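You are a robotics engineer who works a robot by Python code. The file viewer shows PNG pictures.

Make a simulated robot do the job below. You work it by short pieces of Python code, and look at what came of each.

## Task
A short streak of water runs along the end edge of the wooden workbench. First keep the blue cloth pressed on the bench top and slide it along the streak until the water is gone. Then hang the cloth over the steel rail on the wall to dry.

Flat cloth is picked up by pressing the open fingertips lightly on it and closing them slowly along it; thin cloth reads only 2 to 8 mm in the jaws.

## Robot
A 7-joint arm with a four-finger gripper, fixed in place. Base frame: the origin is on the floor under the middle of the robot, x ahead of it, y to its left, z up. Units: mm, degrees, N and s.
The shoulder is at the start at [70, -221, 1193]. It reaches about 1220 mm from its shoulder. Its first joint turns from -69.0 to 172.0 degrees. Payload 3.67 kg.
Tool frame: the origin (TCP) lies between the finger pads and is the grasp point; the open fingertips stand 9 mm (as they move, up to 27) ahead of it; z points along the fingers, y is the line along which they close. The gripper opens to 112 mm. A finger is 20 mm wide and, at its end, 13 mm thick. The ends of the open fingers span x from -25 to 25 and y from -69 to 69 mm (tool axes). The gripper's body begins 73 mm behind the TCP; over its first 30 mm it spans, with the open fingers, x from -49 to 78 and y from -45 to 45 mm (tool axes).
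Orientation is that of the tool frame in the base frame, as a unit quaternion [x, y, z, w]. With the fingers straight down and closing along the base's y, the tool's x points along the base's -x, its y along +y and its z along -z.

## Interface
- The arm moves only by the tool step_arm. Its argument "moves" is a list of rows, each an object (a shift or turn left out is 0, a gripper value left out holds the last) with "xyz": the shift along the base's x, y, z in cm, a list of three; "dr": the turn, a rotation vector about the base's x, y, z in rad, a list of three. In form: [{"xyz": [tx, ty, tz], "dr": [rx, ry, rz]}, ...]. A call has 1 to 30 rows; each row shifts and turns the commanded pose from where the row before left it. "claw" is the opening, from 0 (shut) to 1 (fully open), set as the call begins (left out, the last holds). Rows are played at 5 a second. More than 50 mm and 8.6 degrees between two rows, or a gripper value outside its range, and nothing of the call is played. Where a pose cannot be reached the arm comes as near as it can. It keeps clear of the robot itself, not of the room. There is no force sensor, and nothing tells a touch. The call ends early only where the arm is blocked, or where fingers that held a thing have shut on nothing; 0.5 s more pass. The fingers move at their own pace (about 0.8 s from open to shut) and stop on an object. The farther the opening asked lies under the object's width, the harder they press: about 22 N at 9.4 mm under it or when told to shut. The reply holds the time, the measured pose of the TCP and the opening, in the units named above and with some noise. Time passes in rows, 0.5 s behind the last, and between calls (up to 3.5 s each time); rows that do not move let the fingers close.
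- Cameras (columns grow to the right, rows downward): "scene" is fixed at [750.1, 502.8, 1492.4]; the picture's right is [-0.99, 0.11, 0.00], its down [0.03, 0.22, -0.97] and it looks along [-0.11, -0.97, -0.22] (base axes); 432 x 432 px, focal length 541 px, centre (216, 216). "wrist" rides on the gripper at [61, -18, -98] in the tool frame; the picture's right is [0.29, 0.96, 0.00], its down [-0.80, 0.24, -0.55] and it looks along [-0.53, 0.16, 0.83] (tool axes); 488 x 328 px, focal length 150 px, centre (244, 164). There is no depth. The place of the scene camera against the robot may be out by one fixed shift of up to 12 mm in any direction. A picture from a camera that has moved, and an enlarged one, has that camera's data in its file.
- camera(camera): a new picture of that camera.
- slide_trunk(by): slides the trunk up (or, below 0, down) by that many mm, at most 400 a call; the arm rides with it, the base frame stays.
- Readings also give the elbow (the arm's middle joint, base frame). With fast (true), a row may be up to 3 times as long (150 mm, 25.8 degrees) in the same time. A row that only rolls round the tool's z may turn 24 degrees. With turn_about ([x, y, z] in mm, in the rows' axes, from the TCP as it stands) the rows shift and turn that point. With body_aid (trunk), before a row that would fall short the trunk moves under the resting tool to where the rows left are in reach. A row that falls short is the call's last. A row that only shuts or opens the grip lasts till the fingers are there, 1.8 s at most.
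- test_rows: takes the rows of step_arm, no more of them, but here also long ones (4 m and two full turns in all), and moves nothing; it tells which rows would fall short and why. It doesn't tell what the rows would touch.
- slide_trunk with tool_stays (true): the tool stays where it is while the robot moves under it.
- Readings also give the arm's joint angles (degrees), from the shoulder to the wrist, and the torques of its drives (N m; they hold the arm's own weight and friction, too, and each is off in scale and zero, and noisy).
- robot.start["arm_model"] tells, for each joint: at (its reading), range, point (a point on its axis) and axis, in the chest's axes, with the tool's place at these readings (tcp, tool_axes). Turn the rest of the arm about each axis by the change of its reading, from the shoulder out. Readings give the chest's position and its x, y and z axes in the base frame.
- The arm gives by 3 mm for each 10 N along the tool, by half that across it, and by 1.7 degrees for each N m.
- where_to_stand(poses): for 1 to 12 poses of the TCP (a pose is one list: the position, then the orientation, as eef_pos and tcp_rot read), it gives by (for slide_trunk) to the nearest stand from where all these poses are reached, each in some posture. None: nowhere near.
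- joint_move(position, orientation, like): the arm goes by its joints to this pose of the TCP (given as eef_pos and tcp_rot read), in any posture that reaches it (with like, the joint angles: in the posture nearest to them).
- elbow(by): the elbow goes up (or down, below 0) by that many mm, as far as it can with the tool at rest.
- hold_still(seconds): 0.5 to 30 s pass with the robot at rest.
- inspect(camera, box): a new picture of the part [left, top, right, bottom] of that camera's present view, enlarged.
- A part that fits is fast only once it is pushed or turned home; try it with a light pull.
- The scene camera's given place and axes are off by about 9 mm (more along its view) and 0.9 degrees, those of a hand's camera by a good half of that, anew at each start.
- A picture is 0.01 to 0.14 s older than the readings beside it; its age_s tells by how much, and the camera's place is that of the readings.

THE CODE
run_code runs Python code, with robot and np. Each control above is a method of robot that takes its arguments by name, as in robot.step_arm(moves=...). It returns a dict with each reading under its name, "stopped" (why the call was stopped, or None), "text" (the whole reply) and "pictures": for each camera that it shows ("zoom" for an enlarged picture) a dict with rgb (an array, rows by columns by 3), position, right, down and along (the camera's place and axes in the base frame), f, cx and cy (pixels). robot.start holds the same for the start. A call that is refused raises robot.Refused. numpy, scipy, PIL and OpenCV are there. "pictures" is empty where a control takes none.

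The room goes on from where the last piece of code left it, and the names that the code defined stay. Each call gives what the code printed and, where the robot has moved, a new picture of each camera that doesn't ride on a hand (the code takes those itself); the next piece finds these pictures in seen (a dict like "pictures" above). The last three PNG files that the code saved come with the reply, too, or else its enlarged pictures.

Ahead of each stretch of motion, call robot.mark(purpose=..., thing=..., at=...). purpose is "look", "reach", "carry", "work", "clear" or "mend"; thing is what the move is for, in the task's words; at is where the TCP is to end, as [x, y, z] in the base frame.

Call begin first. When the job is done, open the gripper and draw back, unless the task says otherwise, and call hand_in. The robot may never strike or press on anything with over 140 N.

Request:
begin()

```text
The code runs in /workdir/runs/start0.
t: 0.0
eef_pos: [793.5, -384.5, 1424.6]
tcp_rot: [0.0, 1.0, 0.0, 0.0]
gripper_width: 112.0
joint angles: [154.4, 4.0, -13.8, 68.5, 2.4, -85.8, -14.4]
joint torques: [39.31, -7.08, 2.52, -14.31, -0.46, -0.04, -0.31]
elbow: [327.6, -266.1, 1645.4]
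trunk travel left (down, up): [-641.0, 199.0]
chest position: [0.9, -0.6, 1192.6]
chest axes: [[1.0, 0.0004, -0.0002], [-0.0004, 1.0, 0.0004], [0.0002, -0.0004, 1.0]]
at 0 s; pictures: scene
```

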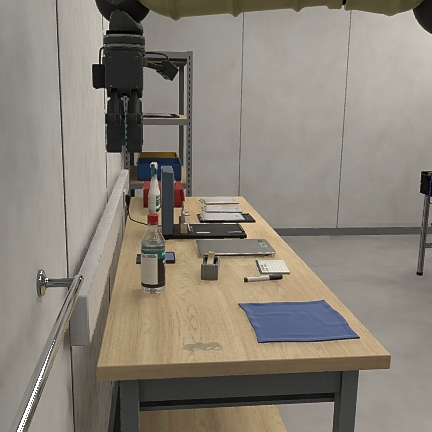

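```python
from PIL import Image
import pickle
print(robot.start.keys())
print(robot.start['arm_model'])
def save(p,name,scale=1):
    im=Image.fromarray(p['rgb'])
    if scale!=1: im=im.resize((int(im.width*scale),int(im.height*scale)),Image.BICUBIC)
    im.save(name)
def info(p): print({k:(v if k!='rgb' else v.shape) for k,v in p.items()})
s0=robot.camera(camera='scene')['pictures']['scene']
w0=robot.camera(camera='wrist')['pictures']['wrist']
info(s0);info(w0)
save(s0,'s0.png',2.5);save(w0,'w0.png',2.5)
```

```text
dict_keys(['stopped', 'text', 't', 'eef_pos', 'tcp_rot', 'gripper_width', 'joint angles', 'joint torques', 'elbow', 'trunk travel left (down, up)', 'chest position', 'chest axes', 'pictures', 'arm_model'])
{'at': [154.45, 3.98, -13.82, 68.48, 2.43, -85.75, -14.38], 'range': [[-66.0, 170.0], [-23.0, 147.0], [-147.0, 147.0], [2.0, 144.0], [-164.0, 164.0], [-115.0, 115.0], [-172.0, 172.0]], 'point': [[69.8, -135.7, 0.1], [69.8, -221.1, 0.2], [136.9, -231.8, 140.6], [325.2, -265.7, 452.4], [476.6, -302.9, 477.6], [792.0, -383.6, 453.6], [792.0, -383.6, 398.6]], 'axis': [[0.0, -1.0, 0.0004], [0.9023, -0.0002, -0.4312], [0.4301, -0.0692, 0.9001], [0.2447, 0.9687, -0.0425], [0.9662, -0.2473, -0.0733], [-0.2479, -0.9688, 0.0003], [0.0007, -0.0004, -1.0]], 'slides': [False, False, False, False, False, False, False], 'tcp': [792.1, -383.7, 232.1], 'tool_axes': [[-1.0, -0.0004, -0.0007], [-0.0004, 1.0, -0.0004], [0.0007, -0.0004, -1.0]]}
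{'position': array([ 750.1,  502.8, 1492.4]), 'right': array([-0.9936,  0.1128,  0.    ]), 'down': array([ 0.0252,  0.2221, -0.9747]), 'along': array([-0.1099, -0.9685, -0.2235]), 'f': 541.1, 'cx': 216.0, 'cy': 216.0, 'age_s': 0.026, 'rgb': (432, 432, 3)}
{'position': array([ 732. , -402.9, 1521.9]), 'right': array([-0.2892,  0.9573,  0.001 ]), 'down': array([0.7968, 0.2402, 0.5544]), 'along': array([ 0.5305,  0.1611, -0.8323]), 'f': 149.5, 'cx': 244.0, 'cy': 164.0, 'age_s': 0.042, 'rgb': (328, 488, 3)}
at 0 s; pictures: s0.png, w0.png
```

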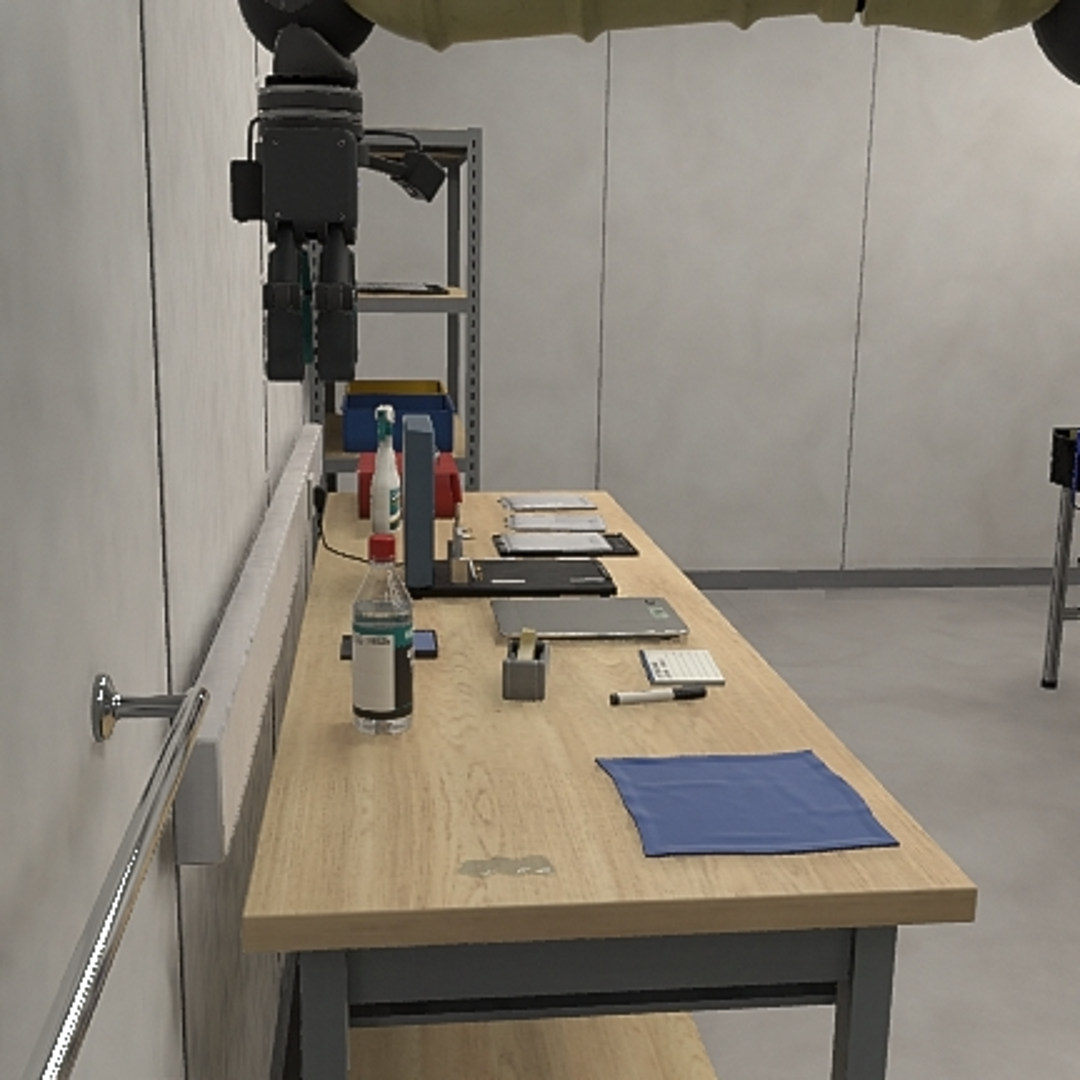

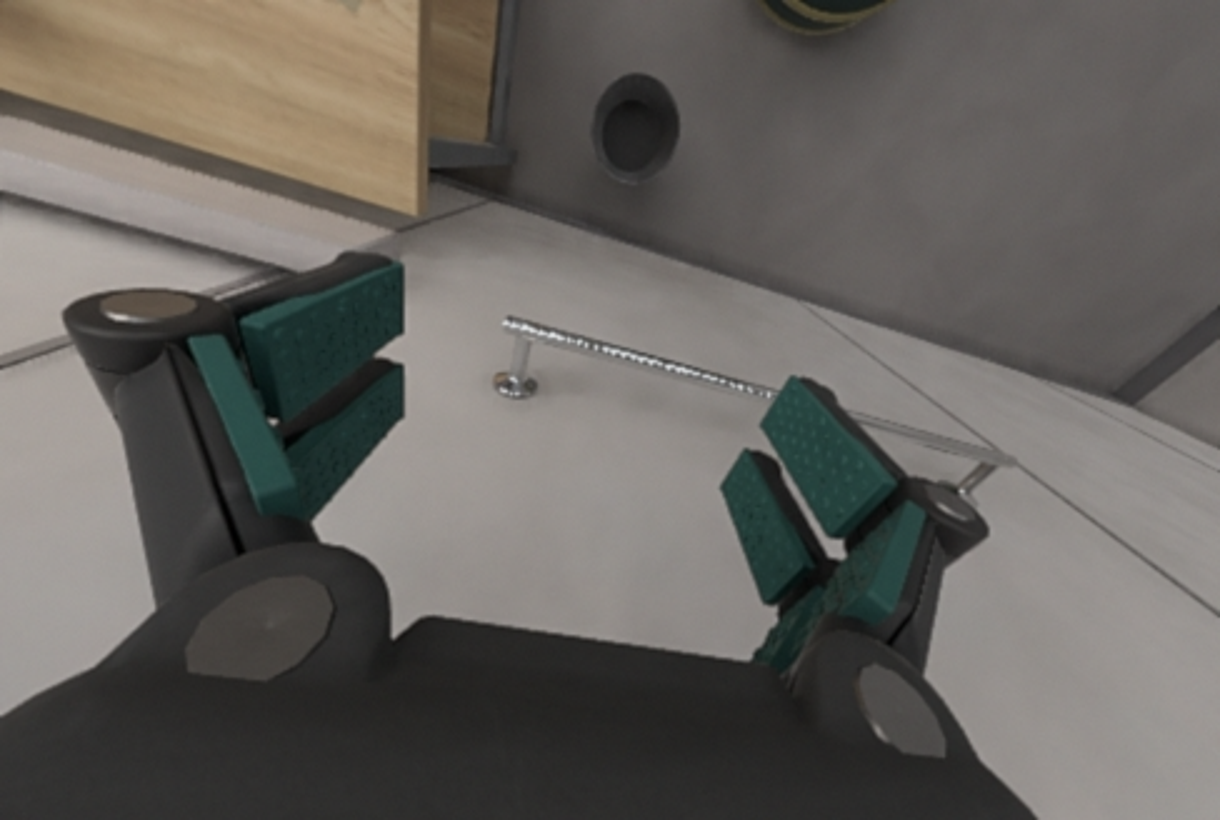

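```python
def ray(p,u,v):
    d=p['along']+p['right']*(u-p['cx'])/p['f']+p['down']*(v-p['cy'])/p['f']
    return np.array(p['position'],float),d/np.linalg.norm(d)
def tri(*obs):
    A=np.zeros((3,3));b=np.zeros(3);rs=[ray(*o) for o in obs]
    for o,d in rs:
        M=np.eye(3)-np.outer(d,d);A+=M;b+=M@o
    X=np.linalg.solve(A,b)
    return X.round(1),[round(float(np.linalg.norm(np.cross(X-o,d))),1) for o,d in rs]
def onp(p,u,v,val,ax=2):
    o,d=ray(p,u,v);return (o+d*(val-o[ax])/d[ax]).round(1)
def proj(p,X):
    d=np.array(X,float)-p['position'];z=d@p['along']
    return np.array([p['cx']+p['f']*(d@p['right'])/z,p['cy']+p['f']*(d@p['down'])/z]).round(1)
def zoom(cam,box,name):
    p=robot.inspect(camera=cam,box=box)['pictures']['zoom'];save(p,name,2);info(p);return p
z1=zoom('scene',[85,280,245,400],'z1.png')
z2=zoom('scene',[0,250,130,432],'z2.png')
z3=zoom('wrist',[120,0,280,170],'z3.png')
print(tri((s0,245/2.5,917/2.5),(w0,417/2.5,215/2.5)))
print(tri((s0,200/2.5,692/2.5),(w0,505/2.5,322/2.5)))
print(tri((s0,102/2.5,707/2.5),(w0,515/2.5,385/2.5)))
```

```text
{'position': array([ 750.1,  502.8, 1492.4]), 'right': array([-0.9936,  0.1128,  0.    ]), 'down': array([ 0.0252,  0.2221, -0.9747]), 'along': array([-0.1099, -0.9685, -0.2235]), 'f': 1460.9, 'cx': 353.7, 'cy': -118.8, 'age_s': 0.026, 'rgb': (432, 432, 3)}
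{'position': array([ 750.1,  502.8, 1492.4]), 'right': array([-0.9936,  0.1128,  0.    ]), 'down': array([ 0.0252,  0.2221, -0.9747]), 'along': array([-0.1099, -0.9685, -0.2235]), 'f': 1284.3, 'cx': 512.7, 'cy': -80.7, 'age_s': 0.026, 'rgb': (432, 432, 3)}
{'position': array([ 732. , -402.9, 1521.9]), 'right': array([-0.2892,  0.9573,  0.001 ]), 'down': array([0.7968, 0.2402, 0.5544]), 'along': array([ 0.5305,  0.1611, -0.8323]), 'f': 288.5, 'cx': 328.9, 'cy': 316.4, 'age_s': 0.042, 'rgb': (328, 488, 3)}
(array([ 889.9, -670.7,  867.6]), [3.7, 3.7])
(array([ 891.6, -464.6, 1160.7]), [0.5, 0.5])
(array([ 959.4, -443.7, 1160.3]), [1.4, 1.4])
at 0 s; pictures: z1.png, z2.png, z3.png
```

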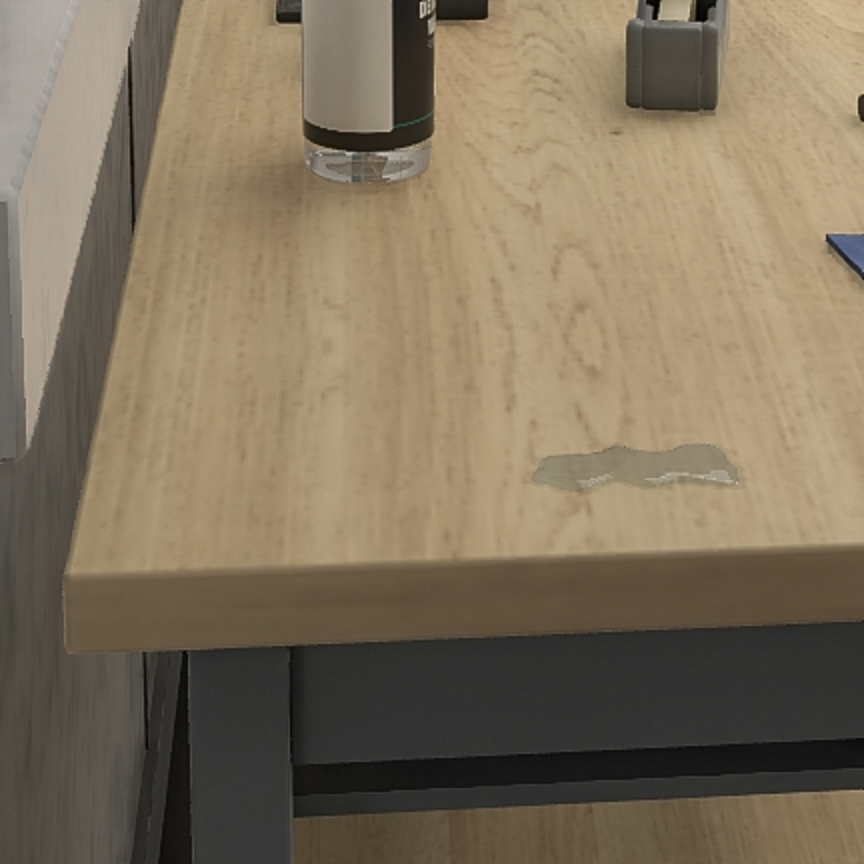

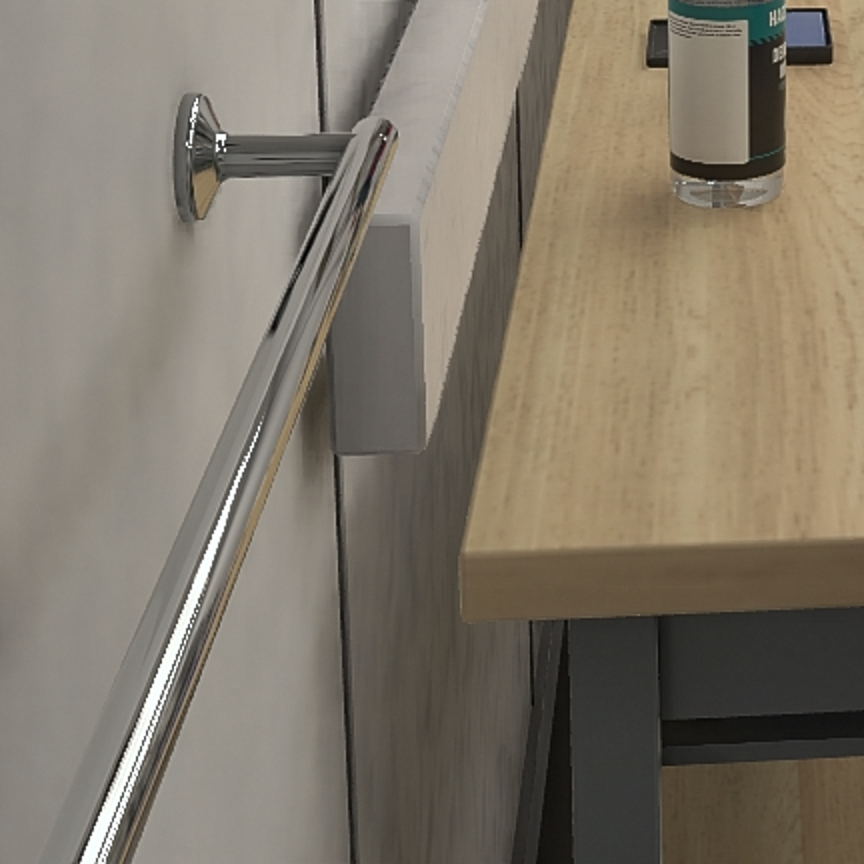

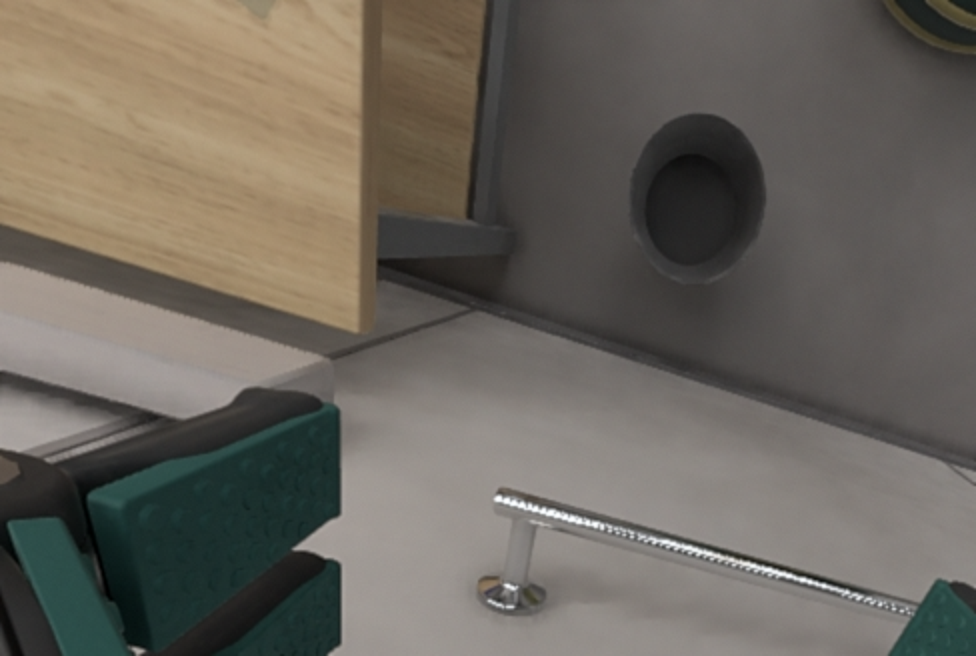

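```python
z4=zoom('scene',[225,260,395,380],'z4.png')
H=868
for n,(u,v) in dict(c1=(597,759),c2=(810,751),c3=(899,845),c4=(646,856),benchR=(977,887),benchL=(245,917),benchFarR=(607,492),benchFarL=(328,492),wl=(457,868),wr=(555,868),wtop=(505,857),wbot=(505,877),bottle=(383,725),tape=(524,700),pen1=(612,700),pen2=(705,695)).items():
    print(n,onp(s0,u/2.5,v/2.5,H))
print('rail',onp(w0,505/2.5,322/2.5,1160),onp(w0,1015/2.5,461/2.5,1160),onp(w0,770/2.5,395/2.5,1160), onp(s0,50/2.5,1078/2.5,1160))
print('wall', onp(w0,490/2.5,202/2.5,0),onp(w0,1115/2.5,400/2.5,0))
print('water end', onp(z3,265/2,20/2,H))
```

```text
{'position': array([ 750.1,  502.8, 1492.4]), 'right': array([-0.9936,  0.1128,  0.    ]), 'down': array([ 0.0252,  0.2221, -0.9747]), 'along': array([-0.1099, -0.9685, -0.2235]), 'f': 1374.9, 'cx': -22.9, 'cy': -48.3, 'age_s': 0.026, 'rgb': (432, 432, 3)}
c1 [  508.3 -1016.5   868. ]
c2 [  244.2 -1012.5   868. ]
c3 [ 231.9 -748.8  868. ]
c4 [ 498.4 -753.5  868. ]
benchR [ 190.5 -651.1  868. ]
benchL [ 893.6 -671.5  868. ]
benchFarR [  221.2 -2705.9   868. ]
benchFarL [  898.6 -2782.8   868. ]
wl [ 691.9 -748.6  868. ]
wr [ 594.2 -737.5  868. ]
wtop [ 641.9 -767.5  868. ]
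wbot [ 645.8 -723.8  868. ]
bottle [  765.6 -1161.8   868. ]
tape [  574.7 -1236.2   868. ]
pen1 [  455.6 -1222.7   868. ]
pen2 [  325.  -1228.3   868. ]
rail [ 891.4 -464.7 1160. ] [ 888.1  186.8 1160. ] [ 890.8 -165.1 1160. ] [ 891.5    1.9 1160. ]
wall [ 971.9 -776.2    0. ] [ 945.1 2202.9    0. ]
water end [ 677.3 -745.9  868. ]
at 0 s; pictures: z4.png
```

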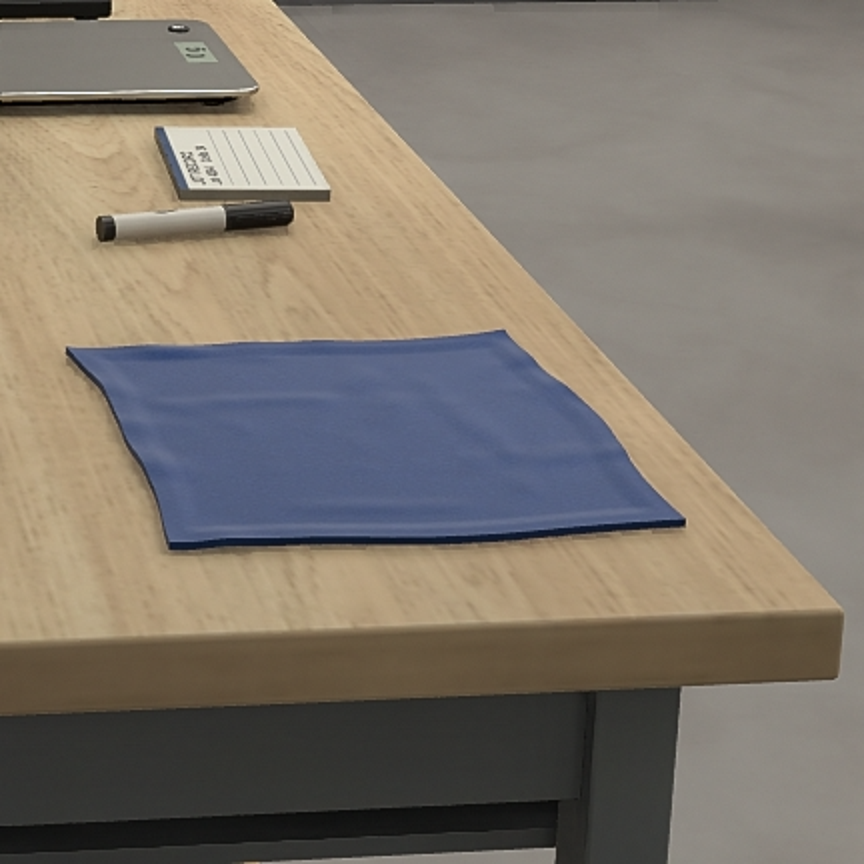

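```python
from scipy.spatial.transform import Rotation as Rot, Slerp
R0=Rot.from_quat([0,1,0,0])
cmd={'p':np.array(robot.start['eef_pos'],float),'R':R0}
Rg=Rot.from_euler('z',-90,degrees=True)*R0
print(Rg.as_matrix().round(2),Rg.as_quat())
def plan(wps,vmax=42,wmax=7,ramp=3,start=None,smooth=0):
    """rows through waypoints [(p,R)], eased in and out; smooth rounds the corners (mm)"""
    st=start or cmd
    P=[np.array(st['p'],float)]+[np.array(w[0],float) for w in wps]
    Rs=[st['R']]+[w[1] for w in wps]
    T=[0]
    for i in range(1,len(P)):
        T.append(T[-1]+max(np.linalg.norm(P[i]-P[i-1])/vmax,np.degrees((Rs[i]*Rs[i-1].inv()).magnitude())/wmax,1e-6))
    T=np.array(T);P=np.array(P);sl=Slerp(T,Rot.concatenate(Rs))
    n=1
    while True:
        v=np.array([min(1,(i+1)/(ramp+1),(n-i)/(ramp+1)) for i in range(n)])
        if v.sum()>=T[-1]:break
        n+=1
    s=np.clip(np.cumsum(v)/v.sum()*T[-1],0,T[-1])
    def pos(t): return np.array([np.interp(t,T,P[:,k]) for k in range(3)])
    rows=[];pp=P[0];Rp=Rs[0]
    for t in s:
        h=min(smooth/vmax,t,T[-1]-t)
        p=pos(np.linspace(t-h,t+h,15)).mean(1);R=sl(t)
        rows.append({'xyz':[float(x) for x in (p-pp)/10],'dr':[float(x) for x in (R*Rp.inv()).as_rotvec()]})
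        pp=p;Rp=R
    return rows
log=[]
def show(r):
    print('t',r['t'],'stop',r['stopped'],'pos',np.round(r['eef_pos'],1),'cmd',cmd['p'].round(1),'rot err',np.degrees((Rot.from_quat(r['tcp_rot'])*cmd['R'].inv()).as_rotvec()).round(2),'w',r['gripper_width'])
    print('  q',r['joint angles'],'tau',r['joint torques'],'elbow',r['elbow'],'chest z',r['chest position'][2])
def go(wps,claw=None,**k):
    rows=plan(wps,**k)
    assert len(rows)<=30,len(rows)
    kw={} if claw is None else {'claw':claw}
    r=robot.step_arm(moves=rows,**kw)
    cmd['p']=np.array(wps[-1][0],float);cmd['R']=wps[-1][1]
    log.append((cmd['p'].copy(),r));show(r)
    if r['stopped']: print(r['text'])
    return r
rows=plan([([445,-885,1010],Rg)])
print(len(rows));print(robot.test_rows(moves=rows)['text'])
def tilt(a): return Rot.from_euler('y',-a,degrees=True)*Rg
def longrows(wps):
    out=[];pp=cmd['p'];Rp=cmd['R']
    for p,R in wps:
        p=np.array(p,float);out.append({'xyz':list((p-pp)/10),'dr':list((R*Rp.inv()).as_rotvec())});pp=p;Rp=R
    return out
print(tilt(40).as_matrix().round(2))
print(robot.test_rows(moves=longrows([([445,-885,1010],Rg),([445,-885,890],Rg),([560,-745,890],Rg),([780,-745,890],Rg),([740,-745,1150],Rg),([780,-300,1430],tilt(40)),([915,-260,1430],tilt(40)),([915,-260,1260],tilt(40)),([820,-260,1160],tilt(20))]))['text'])
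# fingertip corners in the tool frame
def totool(p,r):
    R=Rot.from_quat(r['tcp_rot']).inv();q=dict(p)
    q['position']=R.apply(p['position']-np.array(r['eef_pos']))
    for k in('right','down','along'):q[k]=R.apply(p[k])
    return q
wt=totool(w0,robot.start)
for u,v in [(403,264),(403,320),(403,364),(403,416)]: print(onp(wt,u/2.5,v/2.5,-56,1))
for u,v in [(792,377),(760,424),(745,450),(721,487)]: print(onp(wt,u/2.5,v/2.5,56,1))
```

```text
[[-0.  1.  0.]
 [ 1.  0.  0.]
 [ 0.  0. -1.]] [0.70710678 0.70710678 0.         0.        ]
21
every row is in reach
[[-0.    0.77  0.64]
 [ 1.    0.   -0.  ]
 [-0.    0.64 -0.77]]
every row is in reach
[ 30.7 -56.  -12.1]
[ 17.6 -56.  -12.2]
[  5.6 -56.  -12.3]
[-10.9 -56.  -12.5]
[22.3 56.  10.8]
[ 1.9 56.  11.6]
[-9.9 56.  10.6]
[-30.   56.   10.6]
at 0 s; pictures: scene
```

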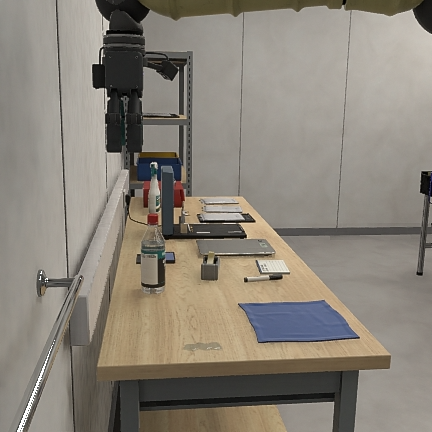

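```python
robot.mark(purpose='reach',thing='blue cloth',at=[442,-885,890])
r1=go([([442,-885,1000],Rg)],claw=0.65)
w1=robot.camera(camera='wrist')['pictures']['wrist'];save(w1,'w1.png',2.5);info(w1)
z5=zoom('scene',[205,190,375,360],'z5.png')
```

```text
t 4.8 stop None pos [ 441.1 -886.2  998.7] cmd [ 442. -885. 1000.] rot err [ 0.24  0.08 -0.  ] w 72.8
  q [147.5, 34.0, -54.9, 90.0, 13.5, -46.1, 19.3] tau [27.71, -38.97, 0.78, -9.15, -0.35, -0.2, -0.15] elbow [311.3, -535.9, 1531.7] chest z 1192.9
{'position': array([ 422.9, -825. , 1097.2]), 'right': array([9.569e-01, 2.903e-01, 4.000e-04]), 'down': array([ 0.2421, -0.799 ,  0.5503]), 'along': array([ 0.1601, -0.5265, -0.8349]), 'f': 149.5, 'cx': 244.0, 'cy': 164.0, 'age_s': 0.038, 'rgb': (328, 488, 3)}
{'position': array([ 750.1,  502.8, 1492.4]), 'right': array([-0.9936,  0.1128,  0.    ]), 'down': array([ 0.0252,  0.2221, -0.9747]), 'along': array([-0.1099, -0.9685, -0.2235]), 'f': 1374.9, 'cx': 28.0, 'cy': 66.1, 'age_s': 0.022, 'rgb': (432, 432, 3)}
at 5 s; pictures: scene, w1.png, z5.png
```

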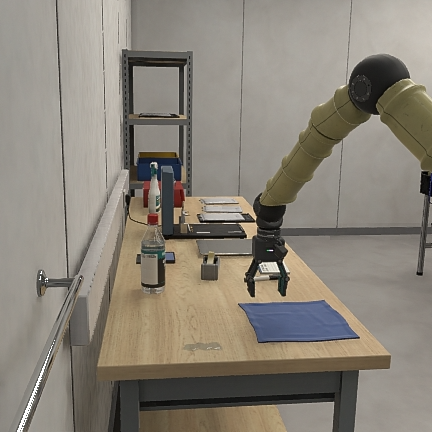

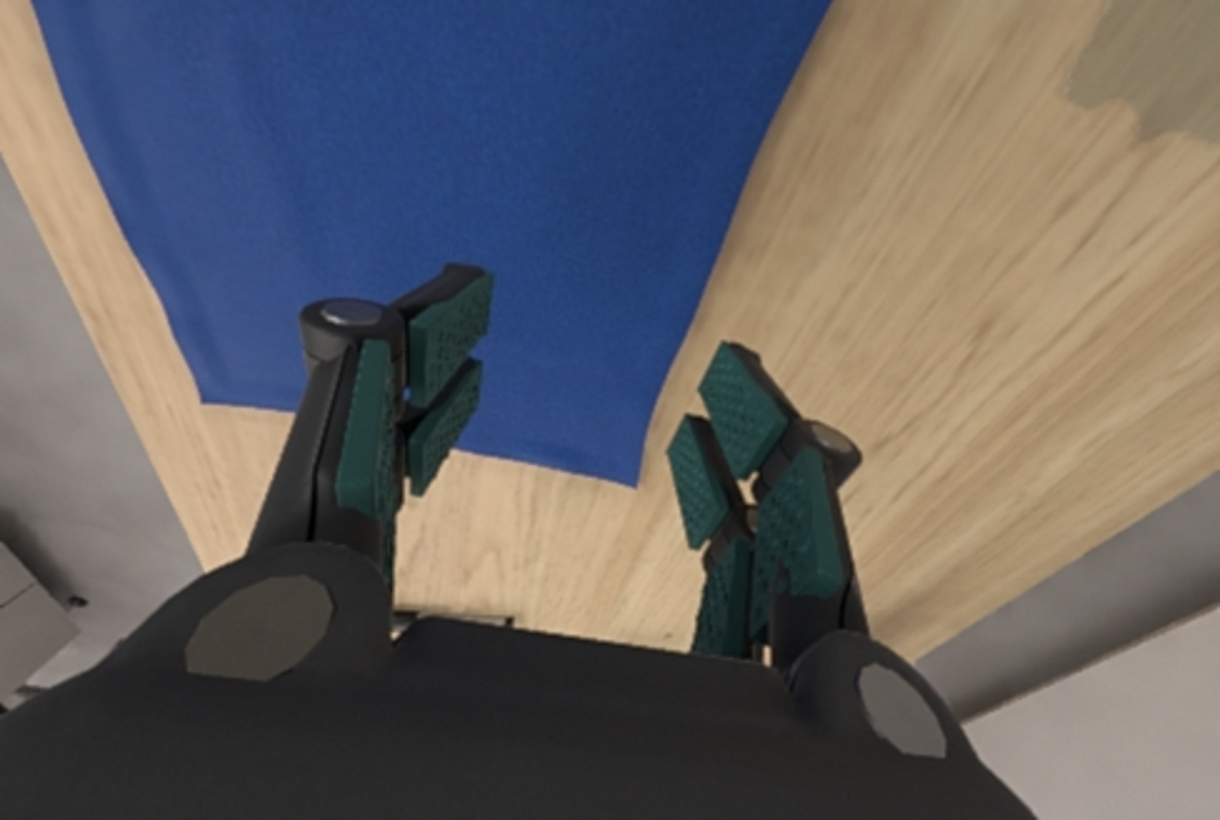

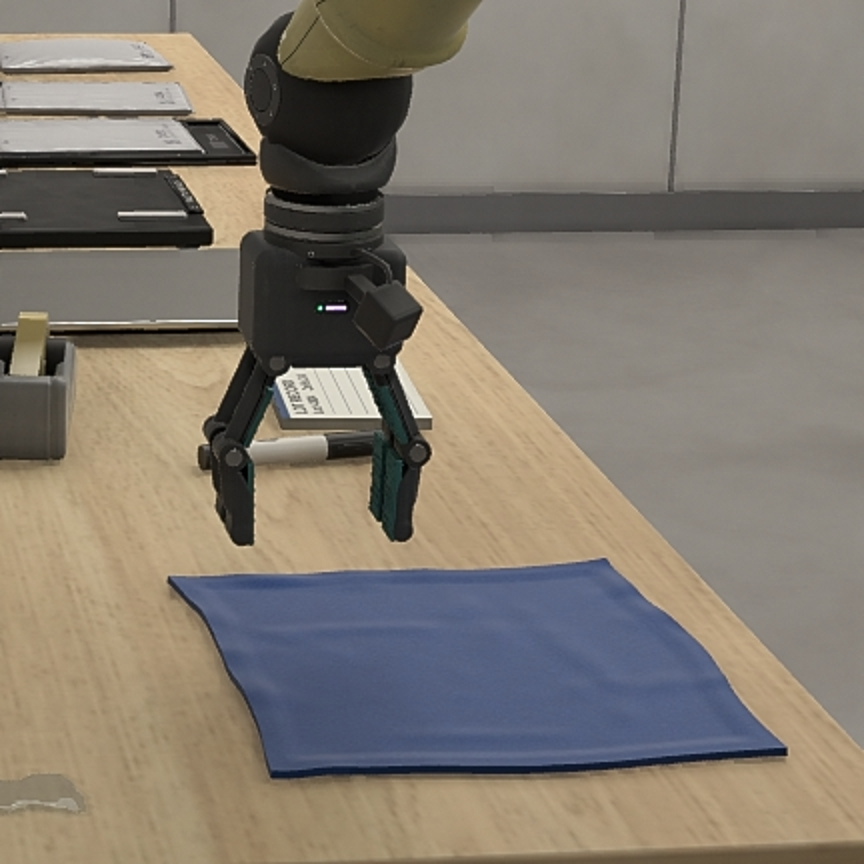

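```python
print('c1',tri((z5,167/2,577/2),(w1,637/2.5,487/2.5)))
print('c2',tri((z5,607/2,559/2),(w1,201/2.5,403/2.5)))
print('water corner',tri((z1,722/2,447/2),(w1,1075/2.5,105/2.5)))
for H in (868,872,876):
    print(H,[tuple(onp(w1,u/2.5,v/2.5,H)[:2]) for u,v in [(637,487),(655,405),(700,300),(750,170),(830,2),(201,403),(120,225),(38,2)]])
print('water',[tuple(onp(w1,u/2.5,v/2.5,868)[:2]) for u,v in [(1065,90),(1085,110),(1145,140),(1215,143),(1110,2)]])
wt=totool(w1,r1)
for u,v in [(724,342),(698,387),(686,414),(667,452)]: print(onp(wt,u/2.5,v/2.5,36.4,1))
zt=totool(z5,r1)
for n,(u,v) in dict(pivL=(278,363),pivR=(381,361),kL=(234,457),kR=(419,453),tipL=(253,545),tipR=(394,542)).items(): print(n,onp(zt,u/2,v/2,26,0))
st=totool(s0,robot.start)
for u,v in [(268,381),(356,380)]: print(onp(st,u/2.5,v/2.5,65,1))
```

```text
c1 (array([  510.4, -1040.3,   861.5]), [3.9, 3.9])
c2 (array([  229.6, -1014.9,   885.3]), [20.9, 20.9])
water corner (array([ 607.3, -742.7,  882.7]), [6.7, 6.7])
868 [(np.float64(511.6), np.float64(-1037.9)), (np.float64(496.9), np.float64(-955.9)), (np.float64(496.3), np.float64(-875.9)), (np.float64(492.9), np.float64(-806.6)), (np.float64(496.2), np.float64(-742.5)), (np.float64(181.2), np.float64(-1049.7)), (np.float64(171.7), np.float64(-930.8)), (np.float64(172.6), np.float64(-840.7))]
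872 [(np.float64(510.0), np.float64(-1034.2)), (np.float64(495.6), np.float64(-953.6)), (np.float64(495.0), np.float64(-875.0)), (np.float64(491.7), np.float64(-806.9)), (np.float64(494.9), np.float64(-744.0)), (np.float64(185.5), np.float64(-1045.8)), (np.float64(176.1), np.float64(-929.0)), (np.float64(176.9), np.float64(-840.5))]
876 [(np.float64(508.5), np.float64(-1030.5)), (np.float64(494.4), np.float64(-951.3)), (np.float64(493.8), np.float64(-874.1)), (np.float64(490.5), np.float64(-807.3)), (np.float64(493.6), np.float64(-745.4)), (np.float64(189.7), np.float64(-1041.9)), (np.float64(180.4), np.float64(-927.2)), (np.float64(181.3), np.float64(-840.2))]
water [(np.float64(619.1), np.float64(-735.3)), (np.float64(635.2), np.float64(-738.1)), (np.float64(675.0), np.float64(-738.2)), (np.float64(709.8), np.float64(-729.0)), (np.float64(610.7), np.float64(-707.8))]
[22.  36.4 26.6]
[ 0.9 36.4 29.4]
[-11.6  36.4  28. ]
[-32.6  36.4  27.9]
pivL [ 26.   36.5 -51.2]
pivR [ 26.  -18.9 -50.3]
kL [26.  59.4 -0. ]
kR [ 26.  -40.9   1.9]
tipL [26.  48.4 50. ]
tipR [ 26.  -28.5  51.8]
[-26.9  65.   20.3]
[25.3 65.  20.3]
at 5 s; pictures: none, as the robot has not moved
```

```python
z6=zoom('scene',[230,232,302,304],'z6.png')
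z7=zoom('scene',[165,315,237,387],'z7.png')
z8=zoom('wrist',[100,80,360,255],'z8.png')
```

```text
{'position': array([ 750.1,  502.8, 1492.4]), 'right': array([-0.9936,  0.1128,  0.    ]), 'down': array([ 0.0252,  0.2221, -0.9747]), 'along': array([-0.1099, -0.9685, -0.2235]), 'f': 3246.4, 'cx': -84.0, 'cy': -96.0, 'age_s': 0.022, 'rgb': (432, 432, 3)}
{'position': array([ 750.1,  502.8, 1492.4]), 'right': array([-0.9936,  0.1128,  0.    ]), 'down': array([ 0.0252,  0.2221, -0.9747]), 'along': array([-0.1099, -0.9685, -0.2235]), 'f': 3246.4, 'cx': 306.0, 'cy': -594.0, 'age_s': 0.022, 'rgb': (432, 432, 3)}
{'position': array([ 422.9, -825. , 1097.2]), 'right': array([9.569e-01, 2.903e-01, 4.000e-04]), 'down': array([ 0.2421, -0.799 ,  0.5503]), 'along': array([ 0.1601, -0.5265, -0.8349]), 'f': 280.3, 'cx': 270.2, 'cy': 157.4, 'age_s': 0.038, 'rgb': (328, 488, 3)}
at 5 s; pictures: z6.png, z7.png, z8.png
```

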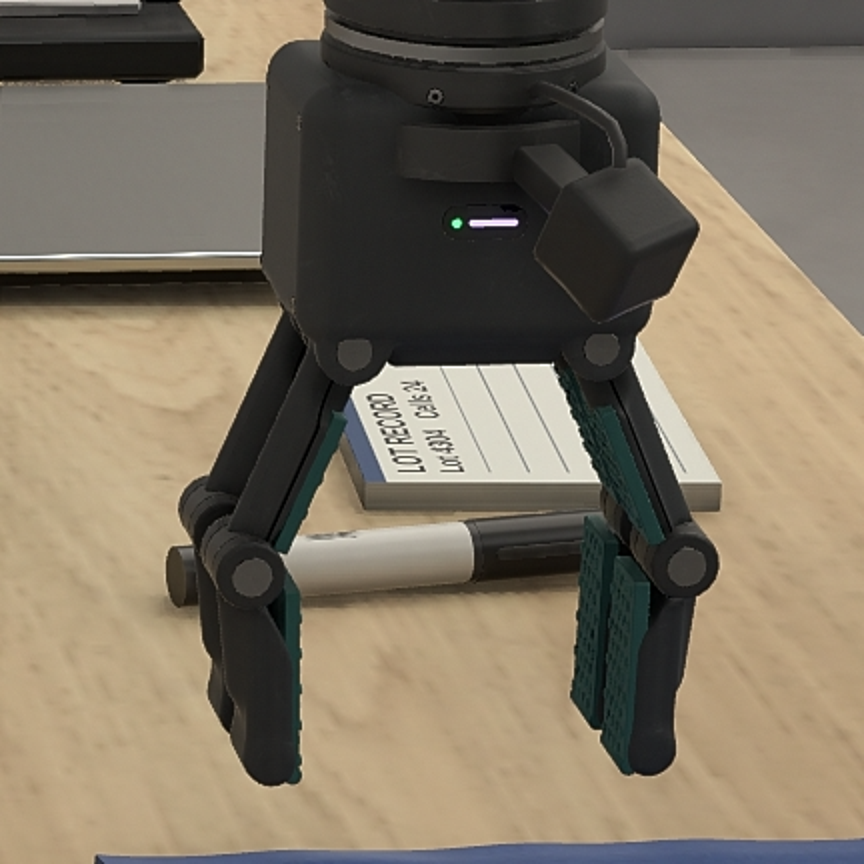

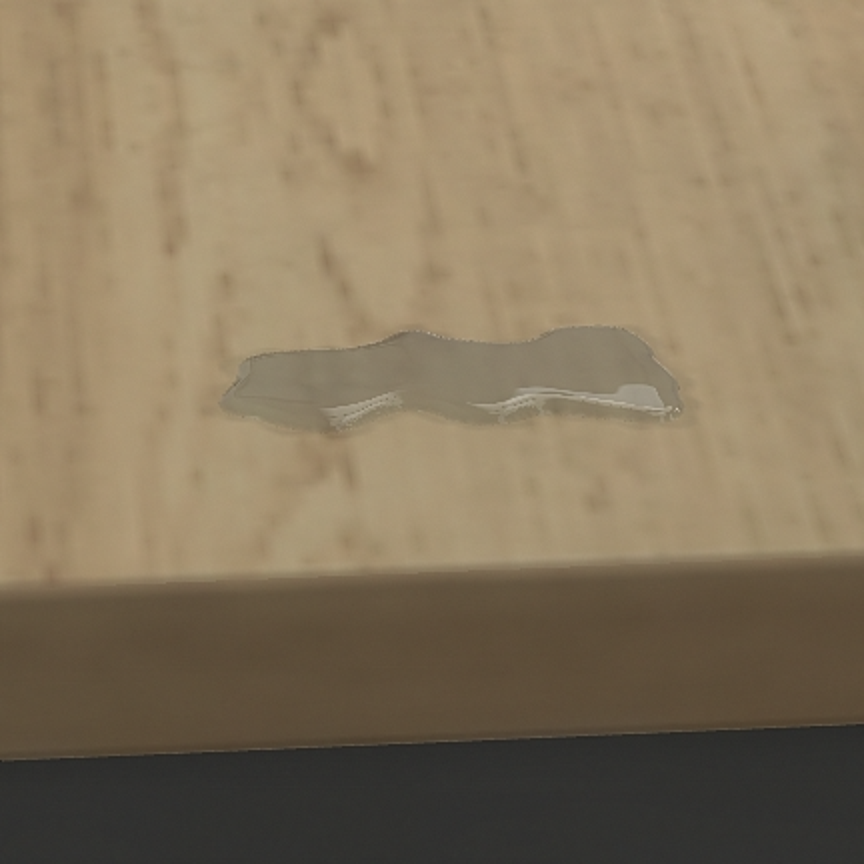

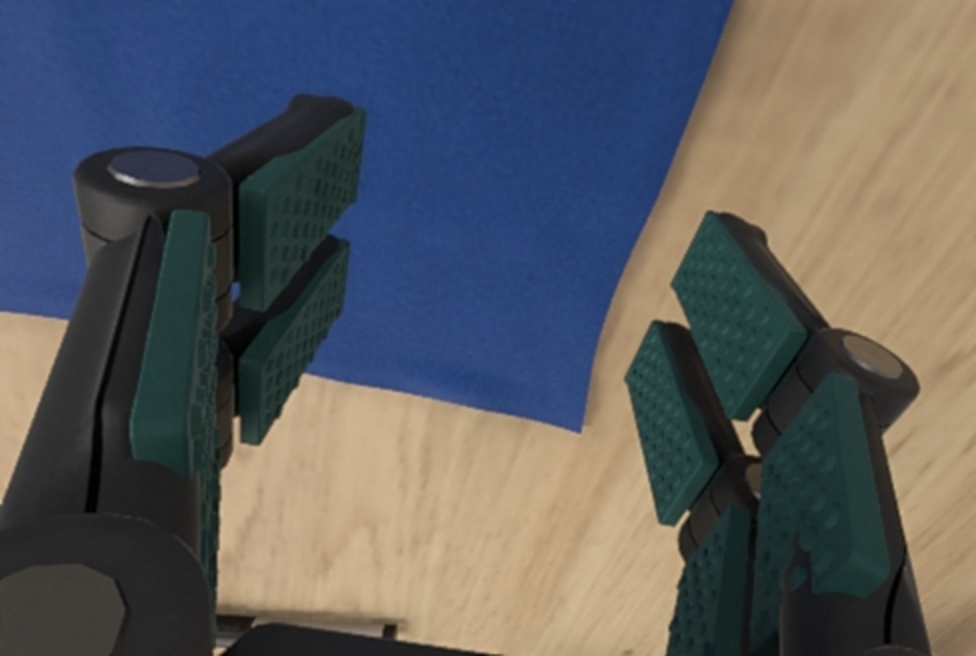

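```python
z9=zoom('wrist',[368,0,488,81],'z9.png')
s1=robot.camera(camera='scene')['pictures']['scene'];save(s1,'s1.png',2.5)
```

```text
{'position': array([ 422.9, -825. , 1097.2]), 'right': array([9.569e-01, 2.903e-01, 4.000e-04]), 'down': array([ 0.2421, -0.799 ,  0.5503]), 'along': array([ 0.1601, -0.5265, -0.8349]), 'f': 605.6, 'cx': -500.0, 'cy': 664.1, 'age_s': 0.038, 'rgb': (328, 488, 3)}
at 5 s; pictures: z9.png, s1.png
```

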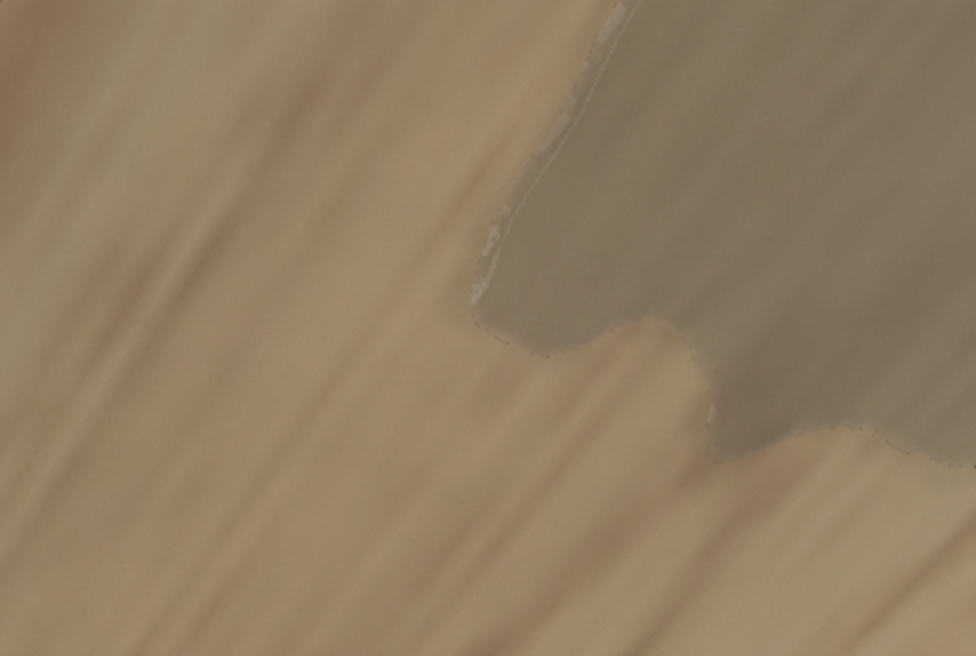

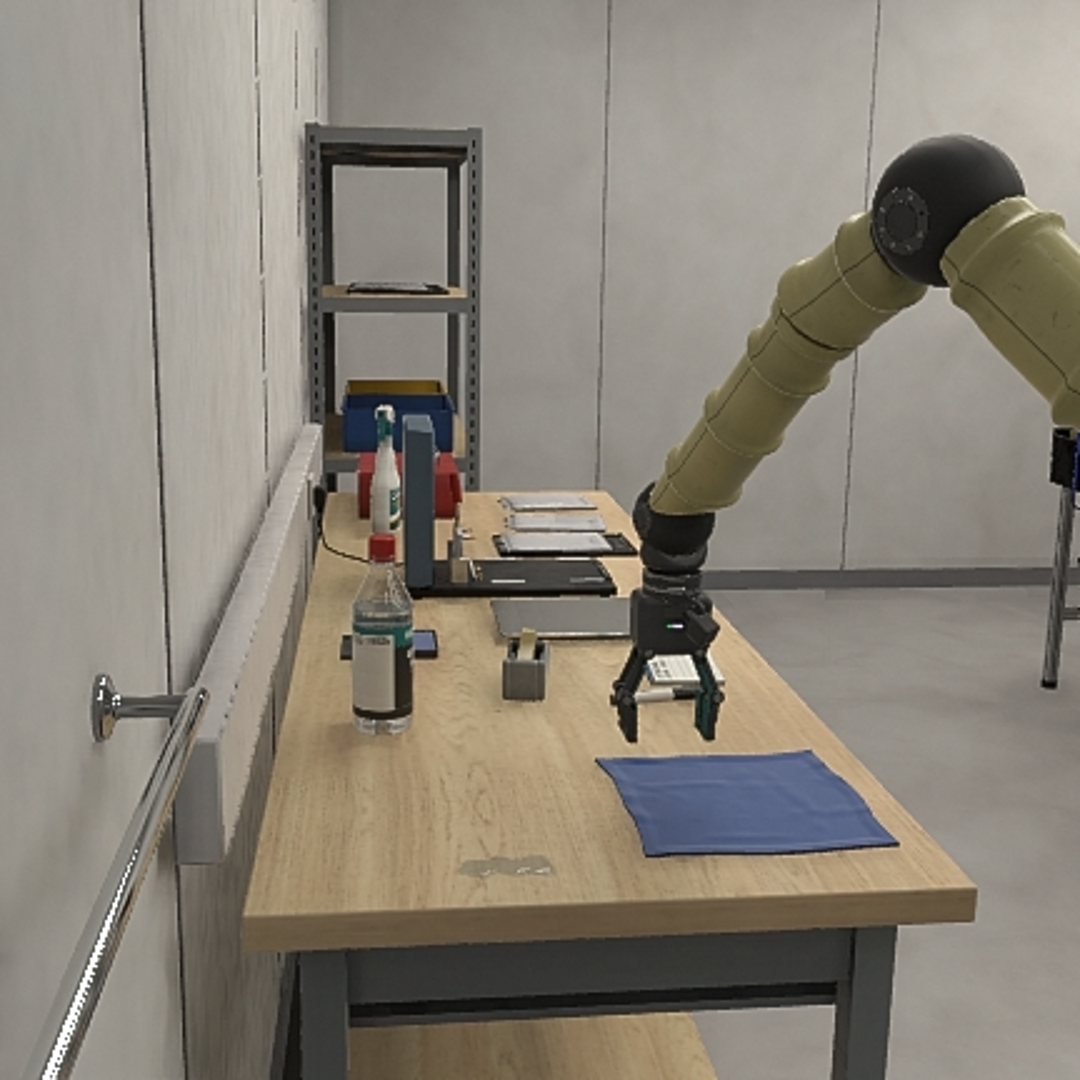

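```python
from scipy.optimize import least_squares
def iswrist(p): return np.linalg.norm(p['position']-s0['position'])>1
def corr(p,c):
    B=np.array([p['right'],p['down'],p['along']]).T
    q=dict(p);q['position']=p['position']+B@c[:3]
    B2=B@Rot.from_rotvec(np.radians(c[3:6])).as_matrix()
    q['right'],q['down'],q['along']=B2.T;q['f']=p['f']*(1+c[6]/100);return q
def pj(p,X):
    d=np.array(X,float)-p['position'];z=d@p['along']
    return np.array([p['cx']+p['f']*(d@p['right'])/z,p['cy']+p['f']*(d@p['down'])/z])
r0=robot.start
# gripper observations: (picture, scale, reading, kind, side, x, u, v)
G=[(z6,2,r1,'piv',1,0,354,354),(z6,2,r1,'piv',-1,0,602,349),(z6,2,r1,'kn',1,0,252,577),(z6,2,r1,'kn',-1,0,687,567),(z6,2,r1,'tip',1,25,302,783),(z6,2,r1,'tip',-1,25,622,773),
(z8,2,r1,'kn',-1,0,155,167),(z8,2,r1,'kn',1,0,872,355),(z8,2,r1,'tip',-1,25,365,110),(z8,2,r1,'tip',1,25,708,212),(z8,2,r1,'tip',1,-25,625,379),
(w1,2.5,r1,'piv',-1,0,261,627),(w1,2.5,r1,'piv',1,0,903,710),
(w0,2.5,r0,'kn',-1,0,148,304),(w0,2.5,r0,'kn',1,0,948,502),(w0,2.5,r0,'tip',-1,25,403,263),(w0,2.5,r0,'tip',1,25,792,377),(w0,2.5,r0,'tip',1,-25,721,487),
(s0,2.5,r0,'tip',1,-25,268,380),(s0,2.5,r0,'tip',1,25,355,379)]
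LM={'corner':([890,-665],0,[(z1,2,65,575),(z3,2,359,332)]),
'c1':([508,-1020],4,[(z5,2,167,577),(z8,2,581,432)]),
'c2':([230,-1015],4,[(z5,2,607,559),(w1,2.5,201,403)]),
'wpk':([660,-745],0,[(z7,2,412,331),(z9,2,716,462)]),
'wc':([610,-745],0,[(z7,2,625,328),(z9,2,476,320)]),
'railend':([891,-465,1160],None,[(z2,2,377,137),(z3,2,497,501)]),
'flange':([960,-445,1160],None,[(z2,2,190,157),(z3,2,511,594)])}
LINES=[('front',0,[(s0,2.5,977,887),(s0,2.5,607,492),(w1,2.5,2,157),(w1,2.5,204,570)]),
('back',0,[(z1,2,65,575),(s0,2.5,328,492),(z3,2,359,332),(z3,2,2,225),(w0,2.5,2,90),(w1,2.5,918,660),(w1,2.5,1218,468)]),
('end',1,[(z1,2,65,575),(z4,2,842,610),(z3,2,359,332),(z3,2,362,2)])]
def unpack(x):
    d={'cs':x[:7],'cw':x[7:14],'g':x[14:21],'H':x[21],'front':x[22],'back':x[23],'end':x[24],'yaw':x[25]};i=26
    for k,(X,dz,_) in LM.items():
        d[k]=x[i:i+3] if dz is None else np.array([x[i],x[i+1],x[21]+dz]);i+=len(X)
    return d
def gp(g,kind,side,xx,w):
    xp,yp,zp,L,a,xk,T=g
    yk=w/2+a;zk=zp+np.sqrt(L*L-(yk-yp)**2)
    return np.array({'piv':[xp,side*yp,zp],'kn':[xk,side*yk,zk],'tip':[xx,side*w/2,zk+T]}[kind])
EXTRA=[]
def res(x,verbose=False):
    d=unpack(x);out=[]
    C=lambda p:corr(p,d['cw'] if iswrist(p) else d['cs'])
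    sg=lambda p:(0.7*p['f']/149.5 if iswrist(p) else 0.4*p['f']/541)
    for p,sc,r,kind,side,xx,u,v in G:
        X=Rot.from_quat(r['tcp_rot']).apply(gp(d['g'],kind,side,xx,r['gripper_width']))+r['eef_pos']
        e=(pj(C(p),X)-np.array([u,v])/sc)/sg(p);out+=list(e)
        if verbose:print(kind,side,e.round(1),end='; ')
    for k,(_,dz,obs) in LM.items():
        for p,sc,u,v in obs:
            e=(pj(C(p),d[k])-np.array([u,v])/sc)/sg(p);out+=list(e)
            if verbose:print(k,e.round(1),end='; ')
    Ry=Rot.from_euler('z',d['yaw'],degrees=True)
    for k,ax,obs in LINES:
        for p,sc,u,v in obs:
            q=C(p);o,dd=ray(q,u/sc,v/sc)
            A=np.array([0,0,d['H']]);A[ax]=d[k];D=np.zeros(3);D[1-ax]=1
            n=np.cross(Ry.apply(A)-o,Ry.apply(D));n/=np.linalg.norm(n)
            e=(dd@n)/(dd@q['along'])*q['f']/sg(p);out.append(e)
            if verbose:print(k,round(e,1),end='; ')
    out+=list(d['cs']/[8,8,11,.7,.7,.7,FS]);out+=list(d['cw']/[3,3,5,.4,.4,.4,FS])
    g=d['g'];out+=[(gp(g,'tip',1,0,112)[2]-9)/.7,(g[2]+g[3]+g[6]-27)/.7,d['yaw']/1]
    for f in EXTRA: out+=list(np.atleast_1d(f(d)))
    return np.array(out)
def fit(verbose=True):
    x0=np.array([0]*14+[28,28,-75,56,13,27,47,885,190,893,-665,0]+[c for k in LM for c in LM[k][0]],float)
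    so=least_squares(res,x0,loss='soft_l1');d=unpack(so.x)
    sd=np.sqrt(np.diag(np.linalg.inv(so.jac.T@so.jac)))
    if verbose: res(so.x,True)
    print('\ncost',so.cost,'sdH',sd[21]);print({k:np.round(v,1).tolist() for k,v in d.items()});return d
for FS in (3,0.3): D=fit()
print([(w,round(gp(D['g'],'tip',1,0,w)[2],1)) for w in (112,73,60,45,30,15,5)])
```

```text
piv 1 [-0.3 -0.1]; piv -1 [ 0.8 -0. ]; kn 1 [-0.2  0.7]; kn -1 [0.5 0.7]; tip 1 [ 0.5 -0.9]; tip -1 [-0.2 -0.6]; kn -1 [ 0.6 -0.3]; kn 1 [-0.8  0. ]; tip -1 [ 1.3 -0.4]; tip 1 [-0.6 -0.9]; tip 1 [-1.1  0.1]; piv -1 [ 0.1 -0.4]; piv 1 [-0.   0.6]; kn -1 [-0.1  0.6]; kn 1 [ 1. -0.]; tip -1 [0.1 0.2]; tip 1 [ 0.1 -0.8]; tip 1 [-1.3  1.3]; tip 1 [ 0.9 -0.8]; tip 1 [-1.9  0.8]; corner [0.2 0.2]; corner [-0.4  0.7]; c1 [ 0. -0.]; c1 [ 0. -0.]; c2 [0.4 0.4]; c2 [0.2 0.2]; wpk [-0.  -0.4]; wpk [ 0.  -0.1]; wc [-1.3 -0.5]; wc [-0.5 -0.6]; railend [-0.1 -0.1]; railend [ 0.1 -0.3]; flange [0.2 0.1]; flange [-0.1  0.6]; front -0.2; front -0.1; front 0.3; front -0.0; back -0.0; back -0.1; back -0.8; back 0.4; back 0.8; back 0.7; back -1.0; end 0.4; end -0.2; end -0.3; end 0.0; 
cost 15.379773221560963 sdH 1.2129402386214714
{'cs': [-4.1, -2.9, 4.6, 0.8, 0.5, -0.9, -0.1], 'cw': [5.6, -1.7, 7.4, 0.0, 0.0, 0.1, -0.1], 'g': [25.7, 28.7, -76.9, 56.4, 13.6, 25.7, 47.3], 'H': 899.9, 'front': 183.5, 'back': 879.2, 'end': -649.2, 'yaw': -0.0, 'corner': [878.8, -649.5, 899.9], 'c1': [501.5, -999.7, 903.9], 'c2': [233.0, -1008.0, 903.9], 'wpk': [637.7, -755.0, 899.9], 'wc': [594.4, -753.1, 899.9], 'railend': [883.9, -453.5, 1174.7], 'flange': [949.1, -435.3, 1174.4]}
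piv 1 [-0.3 -0.1]; piv -1 [ 0.8 -0.1]; kn 1 [-0.2  0.7]; kn -1 [0.5 0.7]; tip 1 [ 0.5 -0.9]; tip -1 [-0.2 -0.6]; kn -1 [ 0.5 -0.3]; kn 1 [-0.8  0. ]; tip -1 [ 1.3 -0.4]; tip 1 [-0.6 -1. ]; tip 1 [-1.1  0.1]; piv -1 [ 0.1 -0.4]; piv 1 [-0.   0.7]; kn -1 [-0.   0.6]; kn 1 [ 1. -0.]; tip -1 [0.1 0.2]; tip 1 [ 0.1 -0.8]; tip 1 [-1.3  1.3]; tip 1 [ 0.9 -0.7]; tip 1 [-1.9  0.8]; corner [0.2 0.2]; corner [-0.5  0.6]; c1 [ 0. -0.]; c1 [0. 0.]; c2 [0.4 0.4]; c2 [0.2 0.2]; wpk [-0.  -0.5]; wpk [ 0.  -0.1]; wc [-1.3 -0.5]; wc [-0.5 -0.6]; railend [-0.1 -0.1]; railend [ 0.1 -0.3]; flange [0.2 0.1]; flange [-0.1  0.6]; front -0.2; front -0.1; front 0.2; front 0.0; back -0.0; back -0.1; back -0.8; back 0.4; back 0.8; back 0.6; back -1.0; end 0.4; end -0.2; end -0.3; end 0.0; 
cost 15.393823299470593 sdH 1.1114744526115408
{'cs': [-3.9, -2.8, 3.8, 0.8, 0.4, -0.9, -0.0], 'cw': [5.6, -1.7, 7.3, 0.0, 0.0, 0.1, -0.0], 'g': [25.7, 28.7, -77.0, 56.4, 13.6, 25.7, 47.3], 'H': 899.9, 'front': 183.5, 'back': 879.2, 'end': -649.1, 'yaw': -0.0, 'corner': [878.8, -649.4, 899.9], 'c1': [501.5, -999.8, 903.9], 'c2': [233.1, -1008.0, 903.9], 'wpk': [637.7, -755.0, 899.9], 'wc': [594.4, -753.1, 899.9], 'railend': [884.0, -453.5, 1174.6], 'flange': [949.1, -435.3, 1174.4]}
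[(112, np.float64(9.1)), (73, np.float64(22.5)), (60, np.float64(24.7)), (45, np.float64(26.3)), (30, np.float64(26.8)), (15, np.float64(26.3)), (5, np.float64(25.4))]
at 5 s; pictures: none, as the robot has not moved
```

```python
H=900
def C(p): return corr(p,D['cw'] if iswrist(p) else D['cs'])
def tipz(w): return gp(D['g'],'tip',1,0,w)[2]
print('cloth',[onp(C(z5),u/2,v/2,904)[:2].tolist() for u,v in [(167,577),(607,559),(787,749),(272,771),(226,665),(208,625),(250,712)]])
print('thick',onp(C(z5),272/2,778/2,onp(C(z5),272/2,771/2,904)[1],1))
print('edge',[onp(C(w1),u/2.5,v/2.5,904)[:2].tolist() for u,v in [(637,487),(655,405),(700,300),(750,170),(830,2),(201,403),(120,225),(38,2)]])
print('water',[onp(C(z7),u/2,v/2,900)[:2].tolist() for u,v in [(222,402),(245,358),(412,331),(600,326),(682,400),(675,418),(500,424),(335,432)]])
print('rail',onp(C(w0),505/2.5,322/2.5,1174.5),onp(C(w0),1015/2.5,461/2.5,1174.5),onp(C(w0),770/2.5,395/2.5,1174.5),onp(C(z2),97/2,862/2,1174.5),onp(C(z2),62/2,862/2,1174.5),onp(C(z2),132/2,862/2,1174.5))
print('wall', onp(C(w0),490/2.5,202/2.5,0),onp(C(w0),1115/2.5,400/2.5,0))
print('bottle',onp(C(s0),383/2.5,725/2.5,900))
try: print(robot.test_rows(moves=[{'xyz':[0,0,0],'claw':0.6}])['text'])
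except Exception as e: print('ERR',e)
```

```text
cloth [[501.6, -999.6], [233.2, -1009.3], [225.0, -742.6], [490.5, -738.5], [490.0, -869.6], [490.1, -925.7], [488.3, -808.4]]
thick [ 490.4 -738.5  900.3]
edge [[501.0, -998.6], [489.2, -932.0], [488.8, -867.1], [486.1, -810.8], [488.9, -758.7], [233.0, -1007.7], [225.3, -911.3], [226.0, -838.2]]
water [[679.2, -724.2], [673.2, -744.0], [637.8, -753.9], [598.4, -753.1], [585.7, -717.5], [588.2, -709.5], [623.8, -709.7], [657.3, -708.9]]
rail [ 882.3 -454.7 1174.5] [ 880.1  158.8 1174.5] [ 882.1 -172.9 1174.5] [ 882.4    7.5 1174.5] [ 889.5    6.9 1174.5] [ 875.3    8.2 1174.5]
wall [ 969.5 -767.2    0. ] [ 946.3 2202.6    0. ]
bottle [  750.8 -1145.1   900. ]
ERR a row must be an object with the names that the interface gives
at 5 s; pictures: none, as the robot has not moved
```

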